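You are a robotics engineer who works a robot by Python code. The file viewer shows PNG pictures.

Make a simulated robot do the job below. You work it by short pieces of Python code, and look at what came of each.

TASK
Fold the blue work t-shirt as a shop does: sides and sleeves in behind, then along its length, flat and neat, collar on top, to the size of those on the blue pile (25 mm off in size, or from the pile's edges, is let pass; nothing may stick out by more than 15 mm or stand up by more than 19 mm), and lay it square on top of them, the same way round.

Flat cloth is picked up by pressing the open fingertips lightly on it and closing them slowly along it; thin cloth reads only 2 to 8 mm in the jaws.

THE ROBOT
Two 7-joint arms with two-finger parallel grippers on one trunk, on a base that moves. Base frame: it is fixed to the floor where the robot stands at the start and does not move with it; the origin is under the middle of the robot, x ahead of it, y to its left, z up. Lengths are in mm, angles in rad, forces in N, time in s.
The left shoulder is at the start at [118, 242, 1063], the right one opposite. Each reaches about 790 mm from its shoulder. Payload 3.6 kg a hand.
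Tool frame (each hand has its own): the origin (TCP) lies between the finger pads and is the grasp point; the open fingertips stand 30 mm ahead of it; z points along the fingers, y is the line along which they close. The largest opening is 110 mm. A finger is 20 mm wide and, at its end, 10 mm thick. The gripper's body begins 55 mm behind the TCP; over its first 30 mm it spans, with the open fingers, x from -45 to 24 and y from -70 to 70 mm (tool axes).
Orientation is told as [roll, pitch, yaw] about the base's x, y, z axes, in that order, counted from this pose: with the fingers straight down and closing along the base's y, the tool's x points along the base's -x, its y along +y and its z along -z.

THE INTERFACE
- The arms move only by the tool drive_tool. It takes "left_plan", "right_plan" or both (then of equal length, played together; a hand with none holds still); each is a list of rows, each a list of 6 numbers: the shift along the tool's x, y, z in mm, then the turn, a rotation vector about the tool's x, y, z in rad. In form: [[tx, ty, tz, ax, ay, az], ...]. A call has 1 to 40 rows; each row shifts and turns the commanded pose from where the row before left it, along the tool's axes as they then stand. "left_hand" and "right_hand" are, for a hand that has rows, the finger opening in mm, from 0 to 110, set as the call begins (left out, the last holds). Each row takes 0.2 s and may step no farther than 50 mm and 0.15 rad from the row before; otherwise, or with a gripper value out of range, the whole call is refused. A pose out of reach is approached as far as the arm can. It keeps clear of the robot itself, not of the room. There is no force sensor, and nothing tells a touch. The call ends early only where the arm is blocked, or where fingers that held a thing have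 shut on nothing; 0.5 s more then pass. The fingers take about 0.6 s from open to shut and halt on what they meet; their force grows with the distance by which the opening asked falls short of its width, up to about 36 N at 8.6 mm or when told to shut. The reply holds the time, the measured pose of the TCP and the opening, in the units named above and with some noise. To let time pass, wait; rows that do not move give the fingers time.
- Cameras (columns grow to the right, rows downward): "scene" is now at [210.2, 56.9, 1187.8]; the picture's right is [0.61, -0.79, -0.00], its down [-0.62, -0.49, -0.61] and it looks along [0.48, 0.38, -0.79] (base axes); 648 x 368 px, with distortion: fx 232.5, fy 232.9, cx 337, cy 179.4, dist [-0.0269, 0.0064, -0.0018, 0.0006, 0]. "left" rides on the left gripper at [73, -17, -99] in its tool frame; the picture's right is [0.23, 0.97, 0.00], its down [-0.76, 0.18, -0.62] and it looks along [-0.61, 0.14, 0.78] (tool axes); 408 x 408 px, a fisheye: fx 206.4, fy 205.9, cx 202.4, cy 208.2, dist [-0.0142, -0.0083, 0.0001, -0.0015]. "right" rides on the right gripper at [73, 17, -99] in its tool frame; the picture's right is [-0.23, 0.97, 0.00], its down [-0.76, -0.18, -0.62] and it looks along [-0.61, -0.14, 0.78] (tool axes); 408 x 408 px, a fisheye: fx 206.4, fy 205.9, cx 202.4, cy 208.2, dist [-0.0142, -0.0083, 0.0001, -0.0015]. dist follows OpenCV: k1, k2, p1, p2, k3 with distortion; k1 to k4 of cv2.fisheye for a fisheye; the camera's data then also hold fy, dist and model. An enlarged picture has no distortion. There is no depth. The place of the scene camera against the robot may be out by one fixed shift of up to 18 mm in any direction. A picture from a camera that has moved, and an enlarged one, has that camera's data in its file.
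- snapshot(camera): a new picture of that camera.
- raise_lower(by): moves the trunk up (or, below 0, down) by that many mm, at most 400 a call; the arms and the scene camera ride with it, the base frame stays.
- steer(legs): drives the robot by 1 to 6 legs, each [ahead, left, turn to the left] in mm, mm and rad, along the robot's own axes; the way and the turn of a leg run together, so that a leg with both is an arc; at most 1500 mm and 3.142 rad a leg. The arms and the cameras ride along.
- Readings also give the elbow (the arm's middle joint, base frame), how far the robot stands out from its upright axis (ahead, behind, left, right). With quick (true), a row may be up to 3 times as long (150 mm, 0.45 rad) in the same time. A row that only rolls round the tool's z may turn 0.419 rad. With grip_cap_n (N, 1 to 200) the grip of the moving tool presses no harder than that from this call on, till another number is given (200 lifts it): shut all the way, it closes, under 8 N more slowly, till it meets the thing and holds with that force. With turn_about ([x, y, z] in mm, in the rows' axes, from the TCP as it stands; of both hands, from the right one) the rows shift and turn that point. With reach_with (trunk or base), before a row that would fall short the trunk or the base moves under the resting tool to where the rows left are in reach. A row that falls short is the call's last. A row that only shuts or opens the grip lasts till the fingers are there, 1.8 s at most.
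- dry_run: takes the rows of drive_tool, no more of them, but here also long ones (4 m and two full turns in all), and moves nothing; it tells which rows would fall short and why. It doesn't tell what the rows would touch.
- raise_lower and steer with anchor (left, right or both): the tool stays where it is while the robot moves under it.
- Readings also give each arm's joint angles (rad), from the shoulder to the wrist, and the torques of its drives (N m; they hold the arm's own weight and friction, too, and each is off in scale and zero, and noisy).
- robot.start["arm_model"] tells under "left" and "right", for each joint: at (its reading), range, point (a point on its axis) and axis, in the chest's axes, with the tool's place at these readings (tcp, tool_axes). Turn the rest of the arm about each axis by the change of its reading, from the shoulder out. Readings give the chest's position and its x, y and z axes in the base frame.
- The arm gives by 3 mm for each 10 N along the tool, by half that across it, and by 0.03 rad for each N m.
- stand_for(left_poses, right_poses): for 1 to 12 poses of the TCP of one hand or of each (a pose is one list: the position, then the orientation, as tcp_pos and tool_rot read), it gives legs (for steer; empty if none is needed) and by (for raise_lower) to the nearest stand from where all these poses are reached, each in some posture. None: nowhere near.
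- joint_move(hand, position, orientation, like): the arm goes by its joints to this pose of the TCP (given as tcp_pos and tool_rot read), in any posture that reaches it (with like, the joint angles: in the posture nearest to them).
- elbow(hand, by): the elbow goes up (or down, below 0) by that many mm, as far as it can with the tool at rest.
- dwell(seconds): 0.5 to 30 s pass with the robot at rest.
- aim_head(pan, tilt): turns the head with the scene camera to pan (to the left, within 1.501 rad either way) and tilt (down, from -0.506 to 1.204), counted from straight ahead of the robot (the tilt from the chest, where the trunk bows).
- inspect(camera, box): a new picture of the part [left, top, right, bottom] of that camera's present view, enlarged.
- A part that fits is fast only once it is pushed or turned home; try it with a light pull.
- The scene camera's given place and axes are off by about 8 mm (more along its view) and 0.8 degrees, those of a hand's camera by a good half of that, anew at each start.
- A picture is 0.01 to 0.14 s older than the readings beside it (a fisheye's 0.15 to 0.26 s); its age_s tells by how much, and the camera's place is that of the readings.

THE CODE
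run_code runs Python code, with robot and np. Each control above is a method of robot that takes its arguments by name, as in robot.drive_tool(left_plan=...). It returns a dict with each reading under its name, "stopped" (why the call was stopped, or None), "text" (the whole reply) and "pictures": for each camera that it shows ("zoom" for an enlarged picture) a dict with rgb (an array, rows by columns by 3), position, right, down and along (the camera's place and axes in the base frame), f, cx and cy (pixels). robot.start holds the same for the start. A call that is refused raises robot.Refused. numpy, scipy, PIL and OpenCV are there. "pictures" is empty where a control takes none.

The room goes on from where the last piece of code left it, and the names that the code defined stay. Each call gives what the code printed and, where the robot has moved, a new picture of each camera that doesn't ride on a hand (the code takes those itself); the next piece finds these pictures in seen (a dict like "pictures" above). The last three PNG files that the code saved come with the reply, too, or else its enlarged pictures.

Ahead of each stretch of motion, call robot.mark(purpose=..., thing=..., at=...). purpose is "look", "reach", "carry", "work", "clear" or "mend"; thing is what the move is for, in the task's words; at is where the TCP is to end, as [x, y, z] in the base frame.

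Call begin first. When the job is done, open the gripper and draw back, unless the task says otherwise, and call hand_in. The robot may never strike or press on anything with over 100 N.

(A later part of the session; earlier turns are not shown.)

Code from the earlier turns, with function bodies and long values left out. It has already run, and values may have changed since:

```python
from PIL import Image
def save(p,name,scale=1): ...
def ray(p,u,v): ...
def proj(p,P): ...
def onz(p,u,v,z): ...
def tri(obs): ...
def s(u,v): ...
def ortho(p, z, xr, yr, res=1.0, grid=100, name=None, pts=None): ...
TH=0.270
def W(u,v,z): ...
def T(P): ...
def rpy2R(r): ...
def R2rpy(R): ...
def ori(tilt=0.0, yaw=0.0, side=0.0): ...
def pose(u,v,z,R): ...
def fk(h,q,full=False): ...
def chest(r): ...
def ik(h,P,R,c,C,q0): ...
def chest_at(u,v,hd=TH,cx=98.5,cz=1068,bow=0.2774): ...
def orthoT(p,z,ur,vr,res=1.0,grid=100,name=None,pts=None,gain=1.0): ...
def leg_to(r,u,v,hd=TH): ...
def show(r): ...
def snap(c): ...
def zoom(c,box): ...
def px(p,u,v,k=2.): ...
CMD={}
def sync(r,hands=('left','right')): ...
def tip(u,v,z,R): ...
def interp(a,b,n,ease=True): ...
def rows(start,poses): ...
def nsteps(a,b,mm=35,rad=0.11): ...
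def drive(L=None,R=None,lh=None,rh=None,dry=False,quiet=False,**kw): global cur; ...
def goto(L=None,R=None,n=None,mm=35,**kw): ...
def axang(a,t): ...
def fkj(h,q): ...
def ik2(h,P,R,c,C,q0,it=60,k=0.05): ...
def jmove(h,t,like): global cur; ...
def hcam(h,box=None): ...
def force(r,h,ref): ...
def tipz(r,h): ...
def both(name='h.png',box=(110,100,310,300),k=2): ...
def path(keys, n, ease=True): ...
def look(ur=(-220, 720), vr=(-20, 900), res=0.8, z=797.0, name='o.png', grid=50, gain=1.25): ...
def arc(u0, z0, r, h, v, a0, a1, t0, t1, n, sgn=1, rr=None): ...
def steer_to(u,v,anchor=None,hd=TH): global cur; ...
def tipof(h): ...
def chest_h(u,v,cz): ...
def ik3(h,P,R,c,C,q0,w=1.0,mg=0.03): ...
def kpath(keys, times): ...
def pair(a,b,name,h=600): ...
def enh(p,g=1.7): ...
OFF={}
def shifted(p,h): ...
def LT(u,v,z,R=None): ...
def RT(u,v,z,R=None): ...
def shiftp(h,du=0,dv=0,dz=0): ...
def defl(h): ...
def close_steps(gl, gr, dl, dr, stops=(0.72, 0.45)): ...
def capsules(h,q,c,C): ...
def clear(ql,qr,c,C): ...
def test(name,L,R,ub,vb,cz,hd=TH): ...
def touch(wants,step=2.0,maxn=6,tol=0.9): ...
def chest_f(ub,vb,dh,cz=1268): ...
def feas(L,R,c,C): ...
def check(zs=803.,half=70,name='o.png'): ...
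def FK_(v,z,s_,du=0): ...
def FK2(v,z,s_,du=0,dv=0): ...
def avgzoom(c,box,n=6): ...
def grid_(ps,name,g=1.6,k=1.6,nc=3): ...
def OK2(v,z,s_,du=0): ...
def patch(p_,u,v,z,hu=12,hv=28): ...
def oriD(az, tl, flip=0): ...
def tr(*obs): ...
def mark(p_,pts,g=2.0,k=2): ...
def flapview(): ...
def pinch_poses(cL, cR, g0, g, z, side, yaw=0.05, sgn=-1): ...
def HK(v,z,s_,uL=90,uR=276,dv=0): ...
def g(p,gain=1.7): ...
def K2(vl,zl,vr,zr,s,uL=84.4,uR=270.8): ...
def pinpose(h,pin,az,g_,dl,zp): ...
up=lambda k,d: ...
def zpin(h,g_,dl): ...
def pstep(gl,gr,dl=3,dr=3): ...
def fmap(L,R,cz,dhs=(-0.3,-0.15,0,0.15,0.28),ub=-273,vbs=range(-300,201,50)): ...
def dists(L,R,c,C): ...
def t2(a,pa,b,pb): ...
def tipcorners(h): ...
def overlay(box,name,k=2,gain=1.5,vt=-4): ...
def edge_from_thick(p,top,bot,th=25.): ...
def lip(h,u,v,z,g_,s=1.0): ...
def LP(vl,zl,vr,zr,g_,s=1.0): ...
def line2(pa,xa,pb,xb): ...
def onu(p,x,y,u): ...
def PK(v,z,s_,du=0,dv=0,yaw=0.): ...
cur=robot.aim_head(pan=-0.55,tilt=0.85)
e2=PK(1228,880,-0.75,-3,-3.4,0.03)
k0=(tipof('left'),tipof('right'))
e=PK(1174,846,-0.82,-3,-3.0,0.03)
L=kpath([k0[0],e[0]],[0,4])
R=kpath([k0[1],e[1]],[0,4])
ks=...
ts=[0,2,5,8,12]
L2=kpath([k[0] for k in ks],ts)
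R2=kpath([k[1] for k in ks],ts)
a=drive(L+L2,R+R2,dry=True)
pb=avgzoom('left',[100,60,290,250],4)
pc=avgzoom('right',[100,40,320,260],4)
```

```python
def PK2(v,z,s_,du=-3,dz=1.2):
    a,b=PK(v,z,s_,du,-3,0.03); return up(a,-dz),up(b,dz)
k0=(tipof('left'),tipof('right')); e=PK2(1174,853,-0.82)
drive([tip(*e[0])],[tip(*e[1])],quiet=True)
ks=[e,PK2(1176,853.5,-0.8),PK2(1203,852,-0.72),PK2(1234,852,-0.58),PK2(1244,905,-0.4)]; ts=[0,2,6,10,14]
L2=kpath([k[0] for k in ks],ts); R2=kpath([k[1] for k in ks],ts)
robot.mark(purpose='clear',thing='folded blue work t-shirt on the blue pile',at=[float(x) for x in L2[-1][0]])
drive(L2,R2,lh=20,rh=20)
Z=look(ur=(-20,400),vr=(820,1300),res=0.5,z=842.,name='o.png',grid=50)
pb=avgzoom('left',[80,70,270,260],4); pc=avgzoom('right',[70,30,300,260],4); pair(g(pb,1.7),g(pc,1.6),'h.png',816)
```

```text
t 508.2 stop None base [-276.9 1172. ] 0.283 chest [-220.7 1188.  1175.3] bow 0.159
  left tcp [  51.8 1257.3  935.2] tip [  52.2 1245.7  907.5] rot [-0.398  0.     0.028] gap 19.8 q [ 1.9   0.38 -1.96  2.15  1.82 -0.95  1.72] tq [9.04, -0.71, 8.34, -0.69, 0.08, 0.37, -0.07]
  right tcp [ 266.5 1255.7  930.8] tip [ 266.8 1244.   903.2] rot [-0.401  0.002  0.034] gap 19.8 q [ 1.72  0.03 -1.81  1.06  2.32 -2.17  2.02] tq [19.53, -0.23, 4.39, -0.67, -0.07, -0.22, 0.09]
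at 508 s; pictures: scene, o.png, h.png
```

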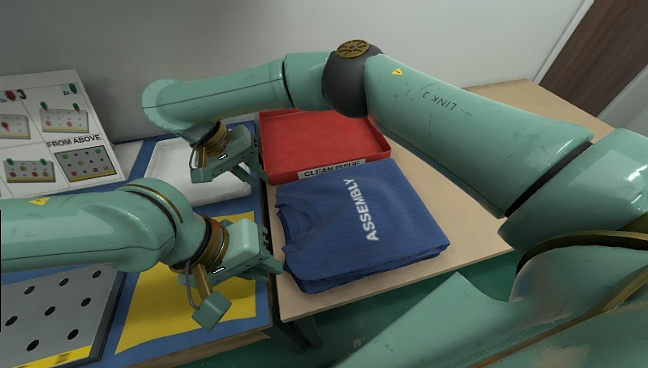

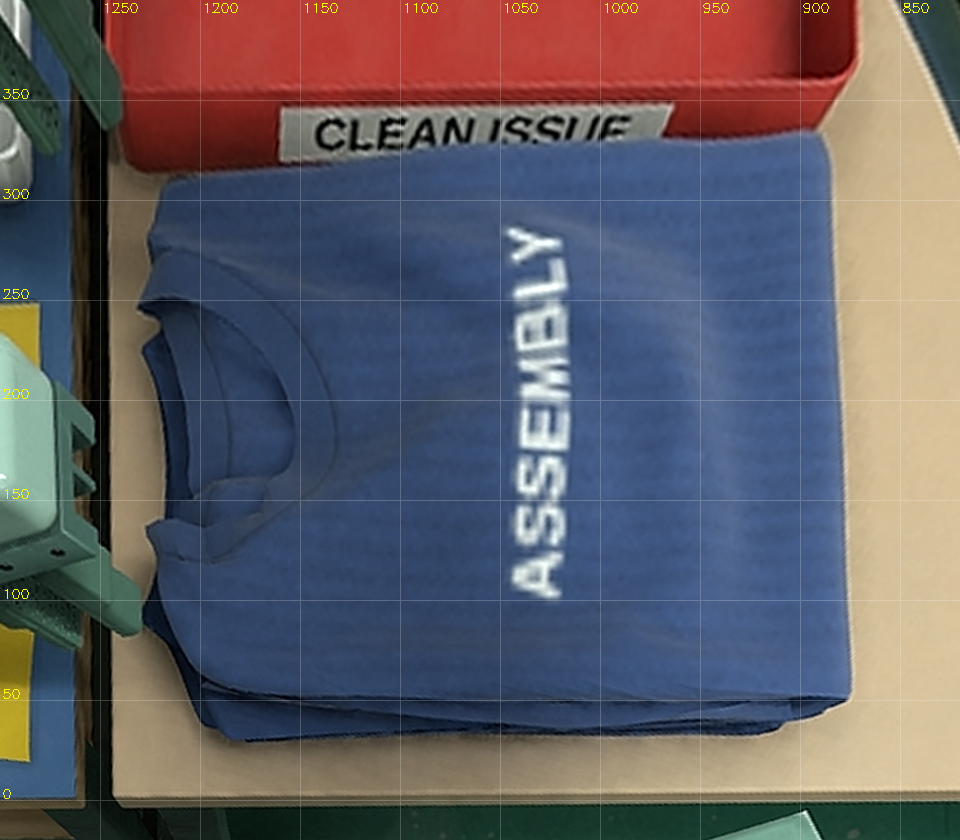

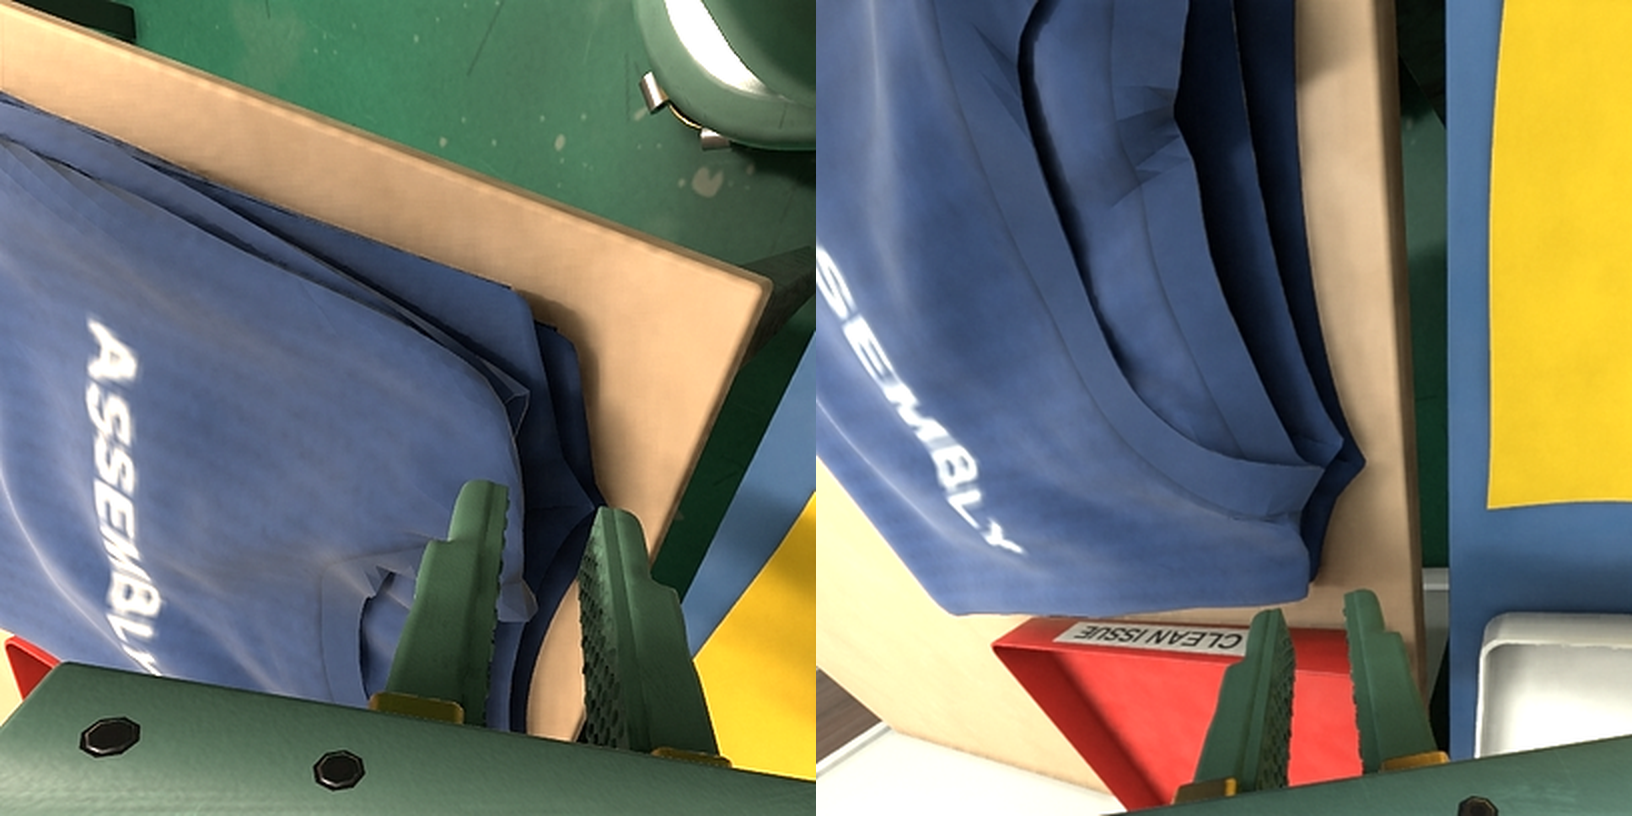

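```python
S2=avgzoom('scene',[265,160,455,300],8); im=Image.fromarray(g(S2,1.5)); im.resize((im.width*2,im.height*2),Image.LANCZOS).save('s.png')
S3=avgzoom('scene',[268,185,335,298],8); im=Image.fromarray(g(S3,1.7)); im.resize((im.width*2,im.height*2),Image.LANCZOS).save('o.png')
L3=avgzoom('left',[150,140,230,250],6); R3=avgzoom('right',[140,20,250,130],6); pair(g(L3,1.9),g(R3,1.9),'h.png',816)
print(T(S2['position']),T(L3['position']),T(R3['position']))
```

```text
[-101.6 1169.8 1305. ] [ -25.2 1279.7 1035.1] [ 194.8 1304.  1008.5]
at 508 s; pictures: s.png, o.png, h.png
```

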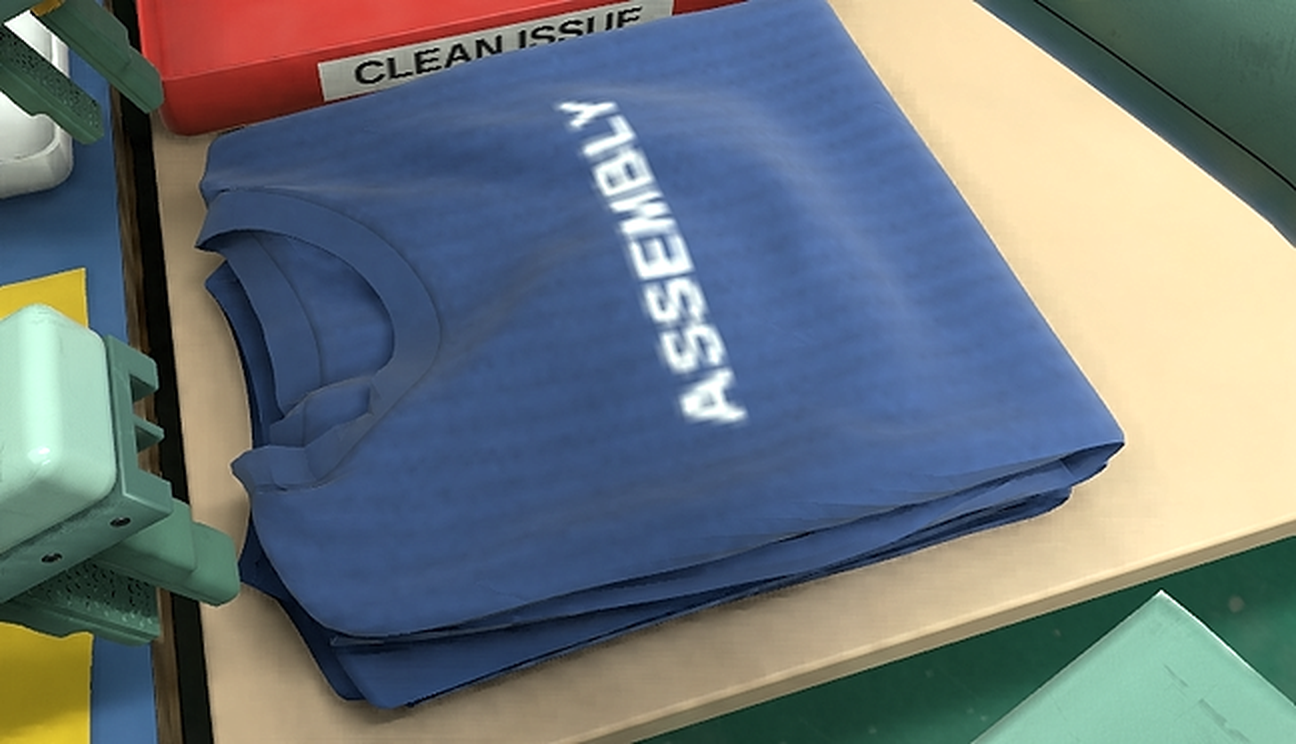

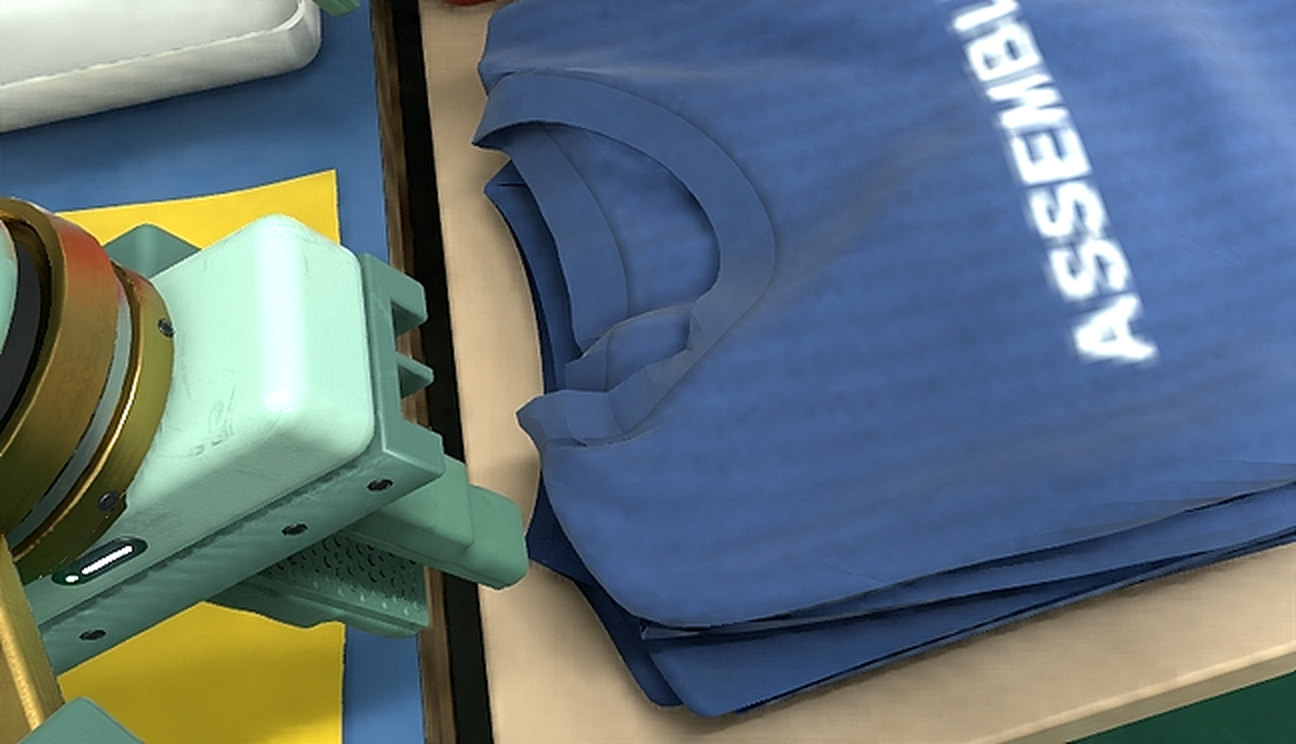

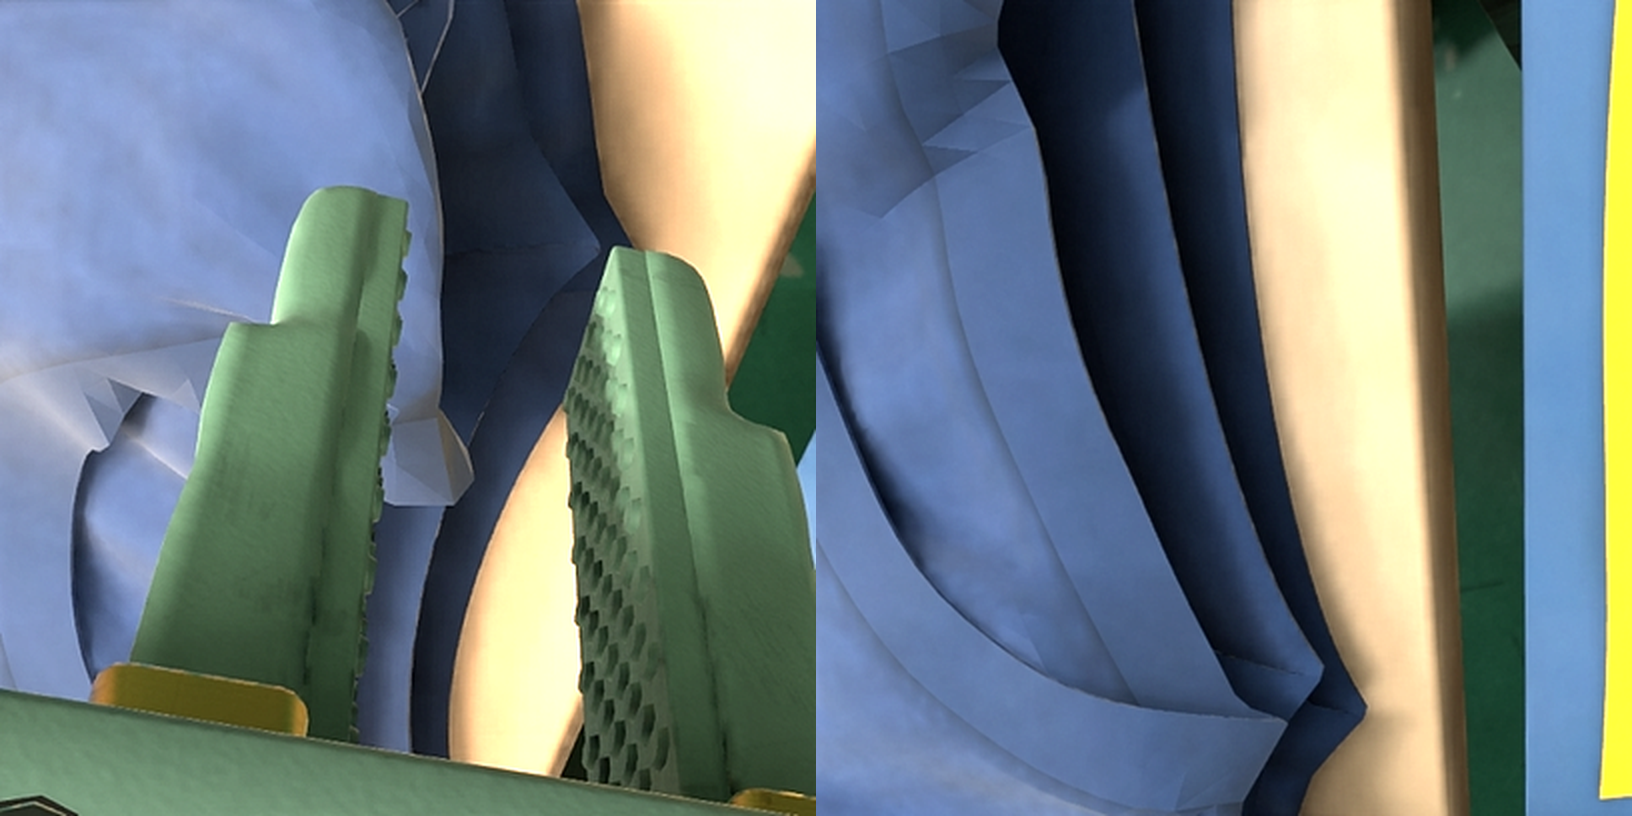

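```python
p1=overlay([235,150,305,200],'o.png'); p2=overlay([240,240,320,300],'s.png')
sL=shifted(L3,'left'); sR=shifted(R3,'right')
print('pile far tip',t2(S3,(484,188),sR,(1365-816,708)),'top one',t2(S3,(520,185),sR,(1322-816,668)))
print('far tip',t2(S3,(472,145),sR,(1290-816,722)))
print('kink',t2(S3,(583,352),sR,(1035-816,125)),t2(S3,(628,318),sR,(935-816,175)))
print('near tip',t2(S3,(517,413),sL,(473,478)))
print('pile near tip',t2(S3,(527,555),sL,(600,247)))
```

```text
pile far tip (array([ 265., 1234.,  789.]), np.float64(2.4)) top one (array([ 256., 1222.,  793.]), np.float64(1.4))
far tip (array([ 256., 1231.,  832.]), np.float64(2.8))
kink (array([ 161., 1202.,  828.]), np.float64(2.9)) (array([ 164., 1186.,  838.]), np.float64(2.2))
near tip (array([ 140., 1228.,  833.]), np.float64(0.1))
pile near tip (array([ 101., 1232.,  813.]), np.float64(0.7))
at 508 s; pictures: o.png, s.png
```

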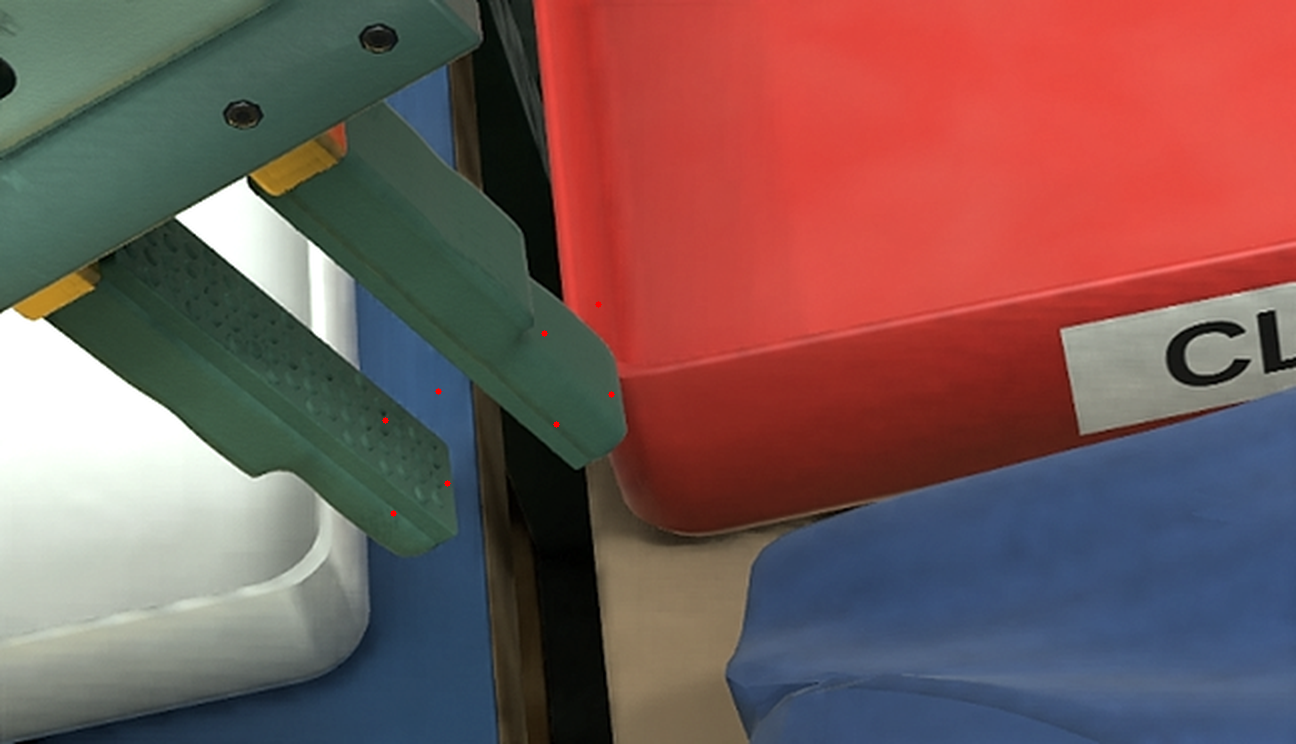

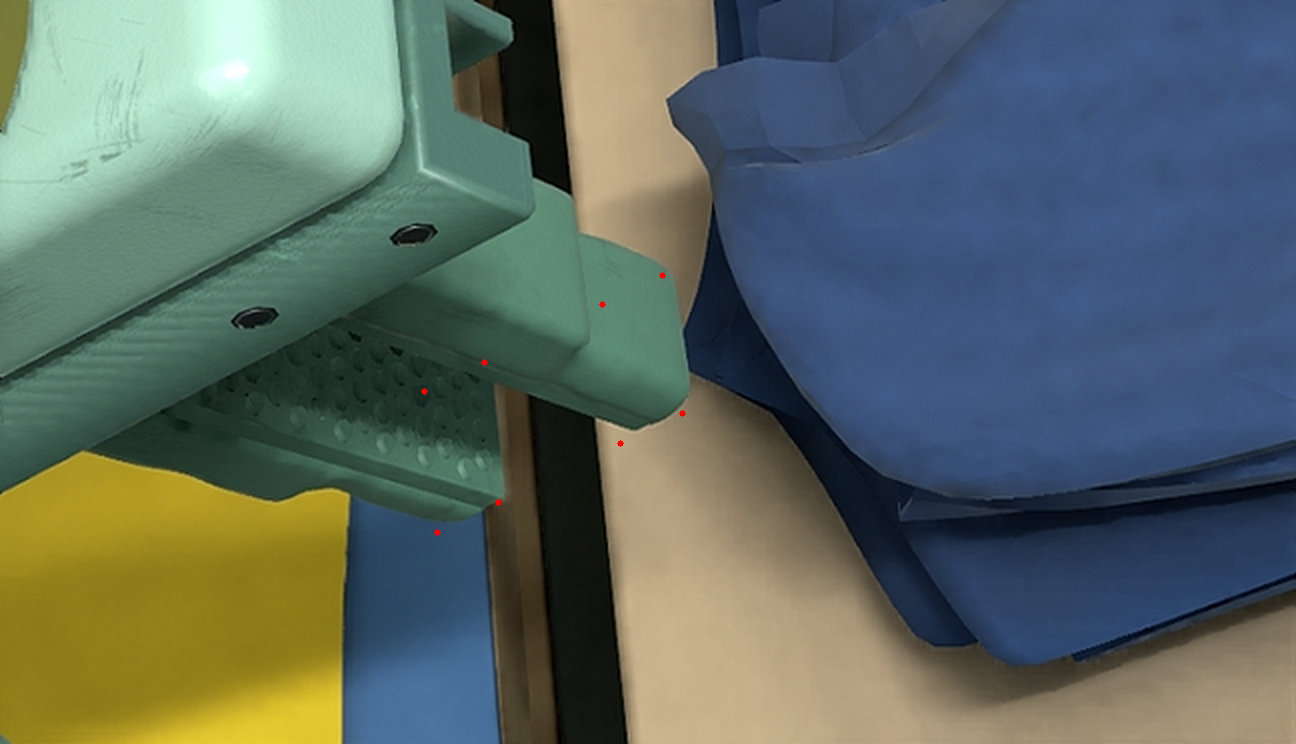

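```python
k0=(tipof('left'),tipof('right'))
kL=LT(90,1184,851,ori(0,0.03,0)); kR=RT(289,1190,853,ori(0,0.03,0))
L=kpath([k0[0],LT(84,1200,888,ori(0,0.03,-0.12)),kL],[0,4,8]); R=kpath([k0[1],RT(289,1203,888,ori(0,0.03,-0.12)),kR],[0,4,8])
a=drive(L,R,dry=True)
if 'every row is in reach' in a['text']:
    robot.mark(purpose='reach',thing='shoulders of the folded blue work t-shirt',at=[float(x) for x in L[-1][0]])
    drive(L,R,lh=16,rh=16); print(defl('left'),defl('right'))
    p2=overlay([260,160,350,300],'s.png')
    pb=avgzoom('left',[110,110,290,270],4); pc=avgzoom('right',[110,90,300,270],4); pair(g(pb,1.7),g(pc,1.6),'h.png',816)
```

```text
every row is in reach
t 510.9 stop None base [-276.9 1172. ] 0.283 chest [-220.4 1187.8 1174.5] bow 0.16
  left tcp [  78.4 1188.8  883.7] tip [  78.4 1188.9  853.7] rot [0.002 0.002 0.027] gap 15.8 q [ 1.94 -0.17 -2.07  1.74  2.04 -1.2   1.89] tq [9.21, 1.89, 7.98, -1.25, 0.05, 0.08, -0.03]
  right tcp [ 266.5 1184.7  879.4] tip [ 266.4 1184.7  849.4] rot [-0.     0.003  0.036] gap 15.8 q [ 1.51  0.52 -1.58  1.55  1.92 -1.75  1.83] tq [17.69, 1.48, 5.71, 1.68, -0.11, 0.1, 0.04]
0.1999999999999318 -1.6000000000001364
at 512 s; pictures: scene, s.png, h.png
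```

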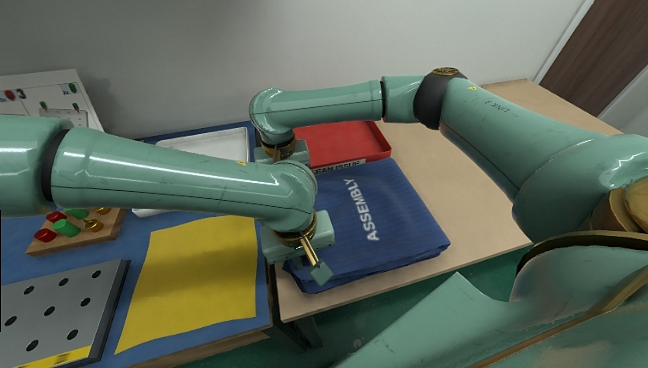

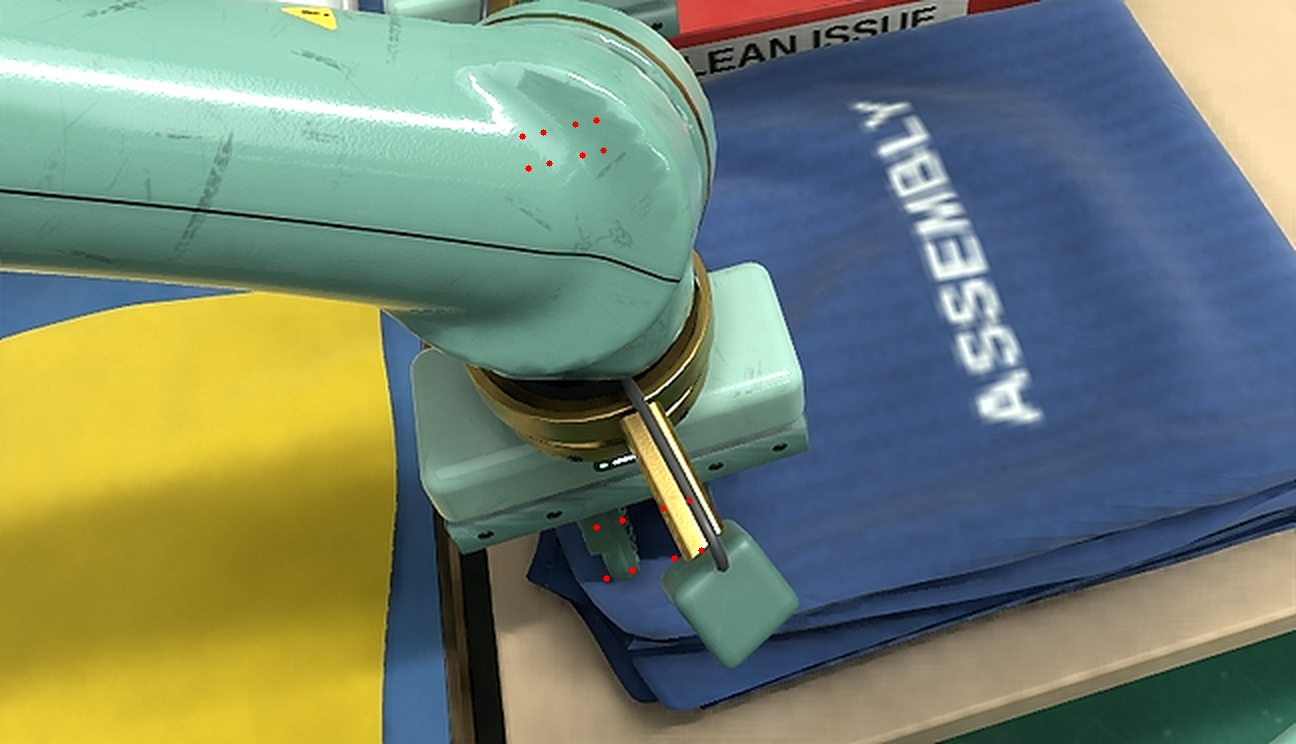

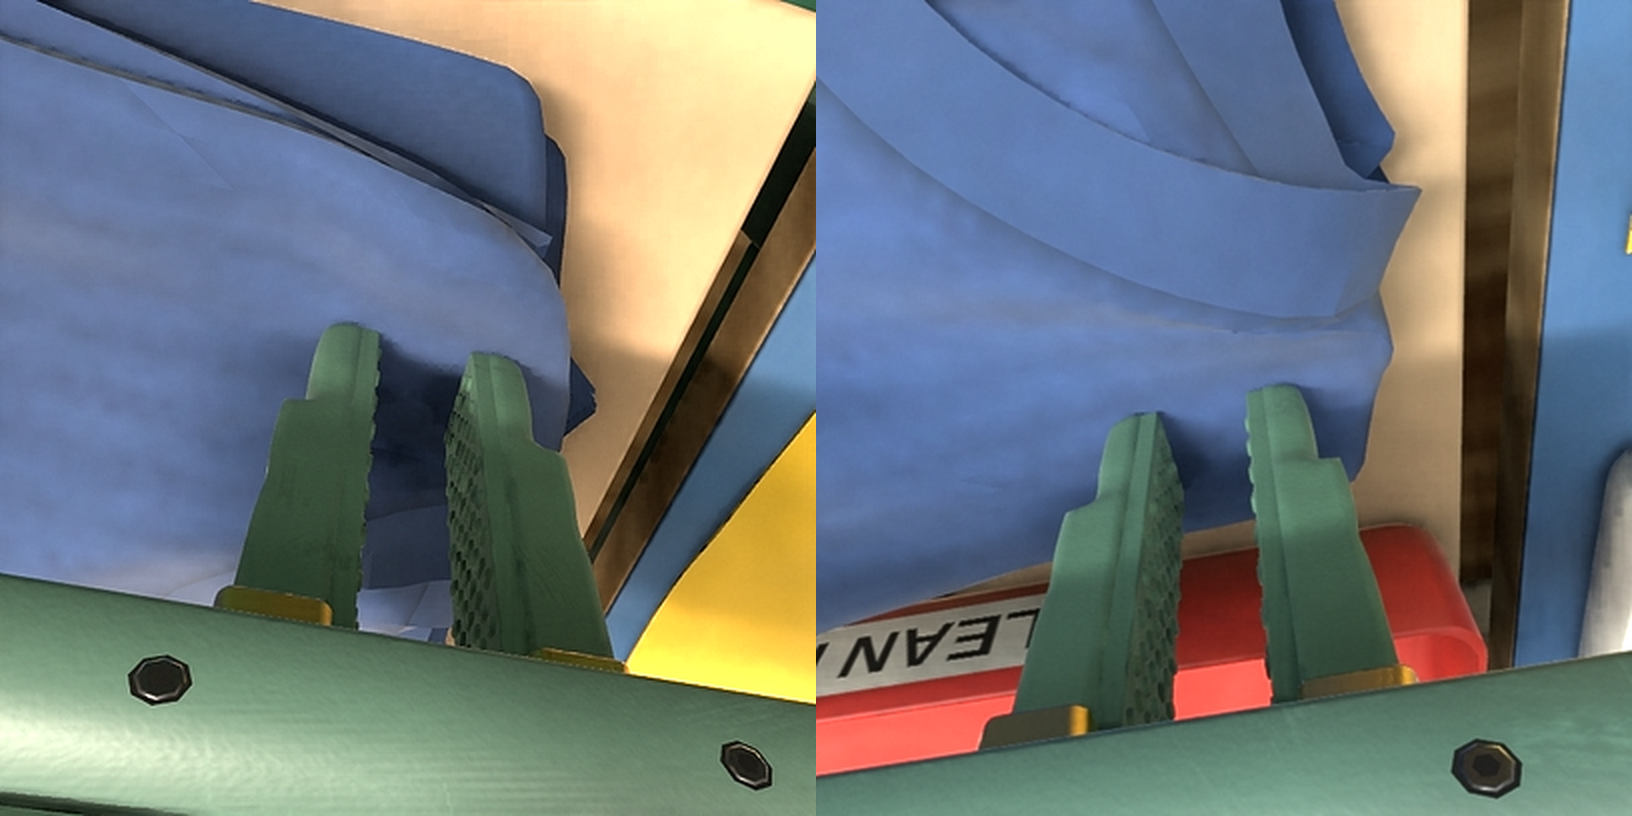

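```python
b0={'left':0.0,'right':-0.8}
for i in range(7):
    dz={h:(-3.0 if i<2 else -2.0) for h in b0 if defl(h)-b0[h]<0.7}
    if not dz: break
    drive([shiftp('left',dz=dz['left'])] if 'left' in dz else None,[shiftp('right',dz=dz['right'])] if 'right' in dz else None,quiet=True)
    print({h:(round(float(tipz(cur,h)-OFF[h][2]),1),round(float(defl(h)),1)) for h in b0},cur['left_joint torques'][0],cur['right_joint torques'][0])
pb=avgzoom('left',[110,110,290,270],4); pc=avgzoom('right',[110,50,300,250],4); pair(g(pb,1.7),g(pc,1.6),'h.png',816)
```

```text
{'left': (848.7, 0.7), 'right': (848.7, -1.3)} 9.11 17.64
{'left': (846.7, 1.7), 'right': (845.8, -1.2)} 8.33 17.24
{'left': (846.8, 1.8), 'right': (844.9, -0.1)} 8.21 15.79
{'left': (846.9, 1.9), 'right': (844.3, 1.3)} 8.1 14.42
at 515 s; pictures: scene, h.png
```

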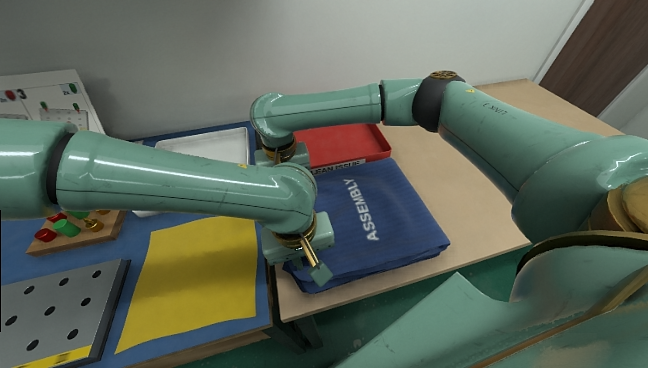

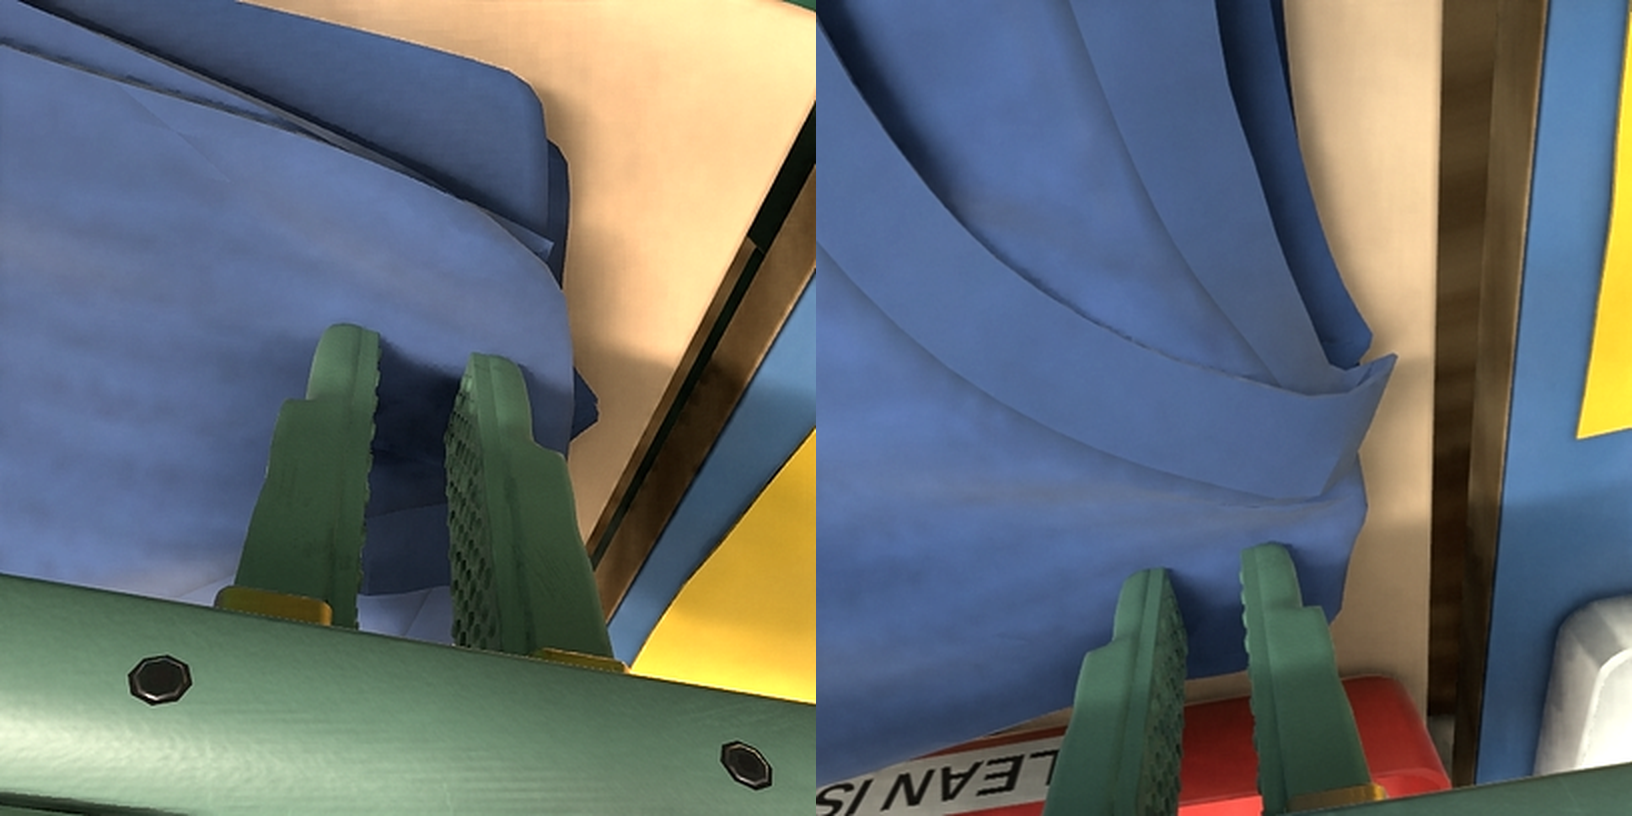

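```python
eL=shiftp('left',-18,-0.5,0); eR=shiftp('right',5,0,0.8)
robot.mark(purpose='work',thing='shoulders and collar of the folded blue work t-shirt',at=[float(x) for x in eL[0]])
drive(interp(CMD['left'],eL,5),interp(CMD['right'],eR,5)); print(defl('left'),defl('right'))
pb=avgzoom('left',[110,110,290,270],4); pc=avgzoom('right',[90,10,300,250],4); pair(g(pb,1.7),g(pc,1.6),'h.png',816)
p2=overlay([260,160,455,300],'s.png')
```

```text
t 516.3 stop None base [-276.9 1172. ] 0.283 chest [-221.1 1187.8 1174.5] bow 0.159
  left tcp [  60.8 1188.7  878.8] tip [  60.8 1188.7  848.8] rot [ 0.    -0.002  0.029] gap 15.8 q [ 1.95 -0.18 -2.08  1.8   2.   -1.17  1.95] tq [8.36, 0.11, 6.76, -0.08, 0.31, 0.16, -0.03]
  right tcp [ 269.6 1185.   872.1] tip [ 269.3 1185.   842.1] rot [-0.     0.007  0.035] gap 15.8 q [ 1.5   0.51 -1.58  1.52  1.91 -1.74  1.8 ] tq [16.05, 1.55, 4.49, 0.09, -0.93, -0.11, 0.06]
1.2999999999998408 0.2999999999999545
at 517 s; pictures: scene, h.png, s.png
```

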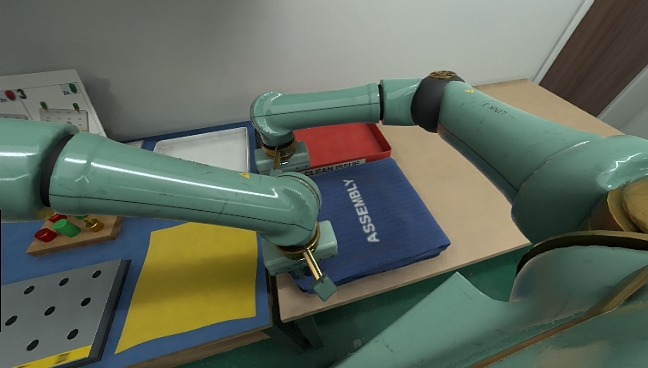

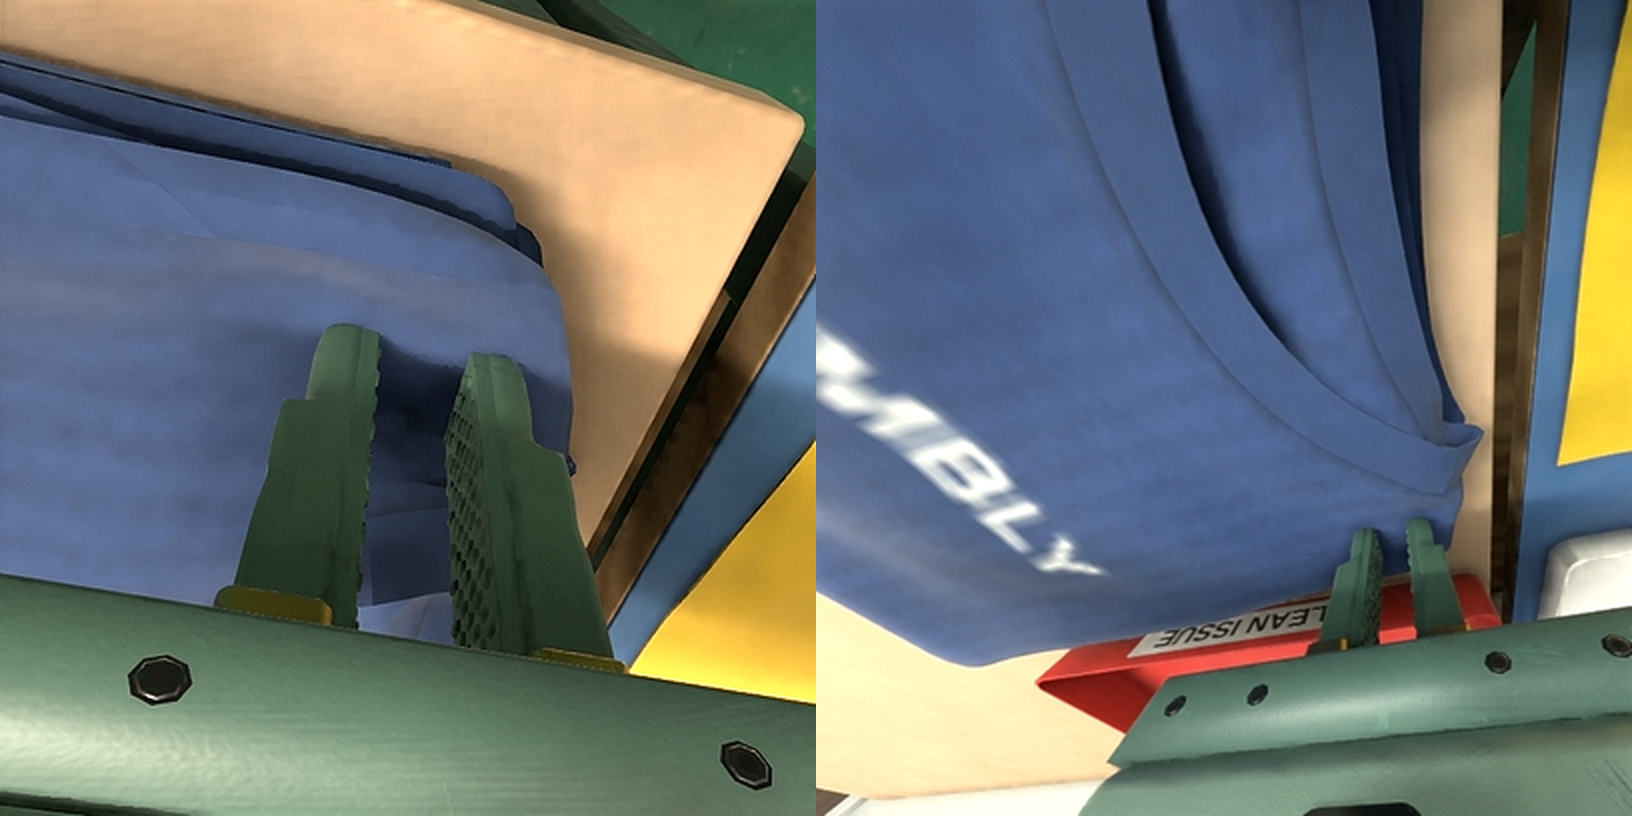

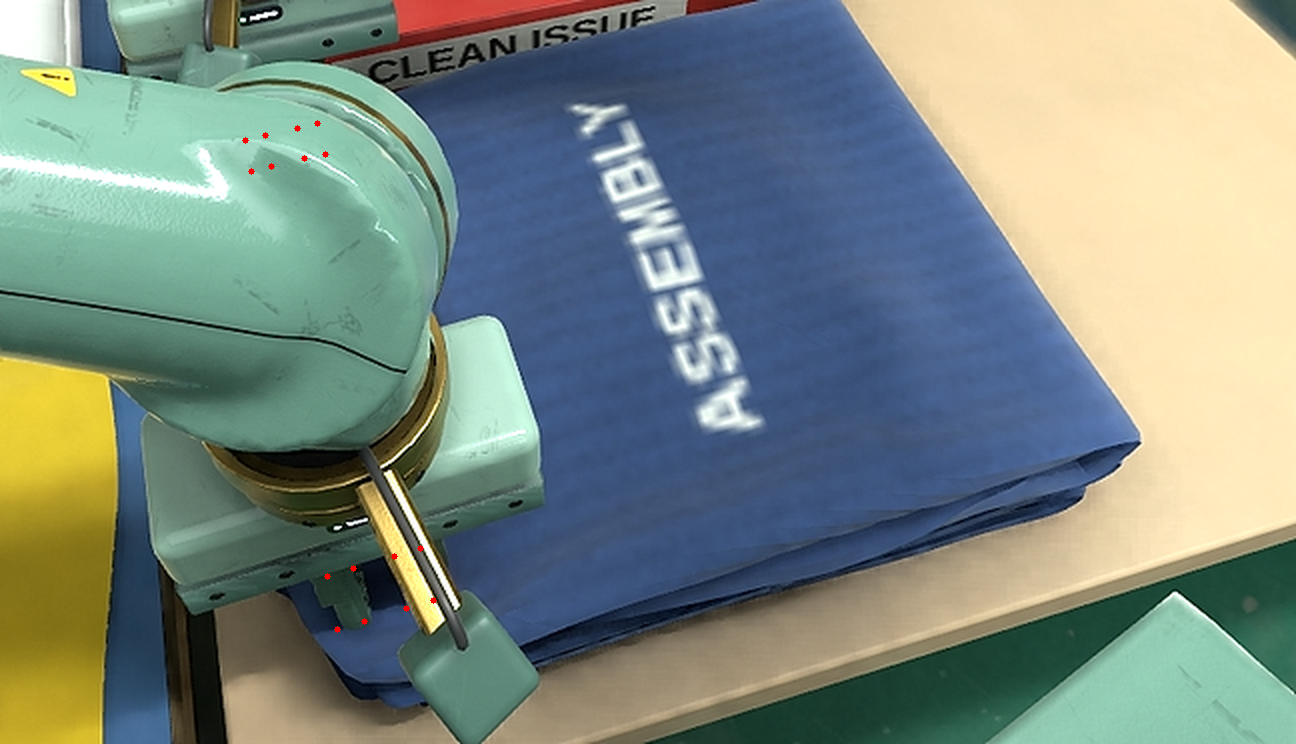

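```python
fr=hcam('right'); fl=hcam('left'); pair(g(fl,1.7),g(fr,1.7),'f.png',816)
pc=avgzoom('right',[150,0,260,90],5); pb=avgzoom('left',[160,190,240,270],5); pair(g(pb,2.2),g(pc,2.0),'h.png',816)
```

```text
at 517 s; pictures: f.png, h.png
```

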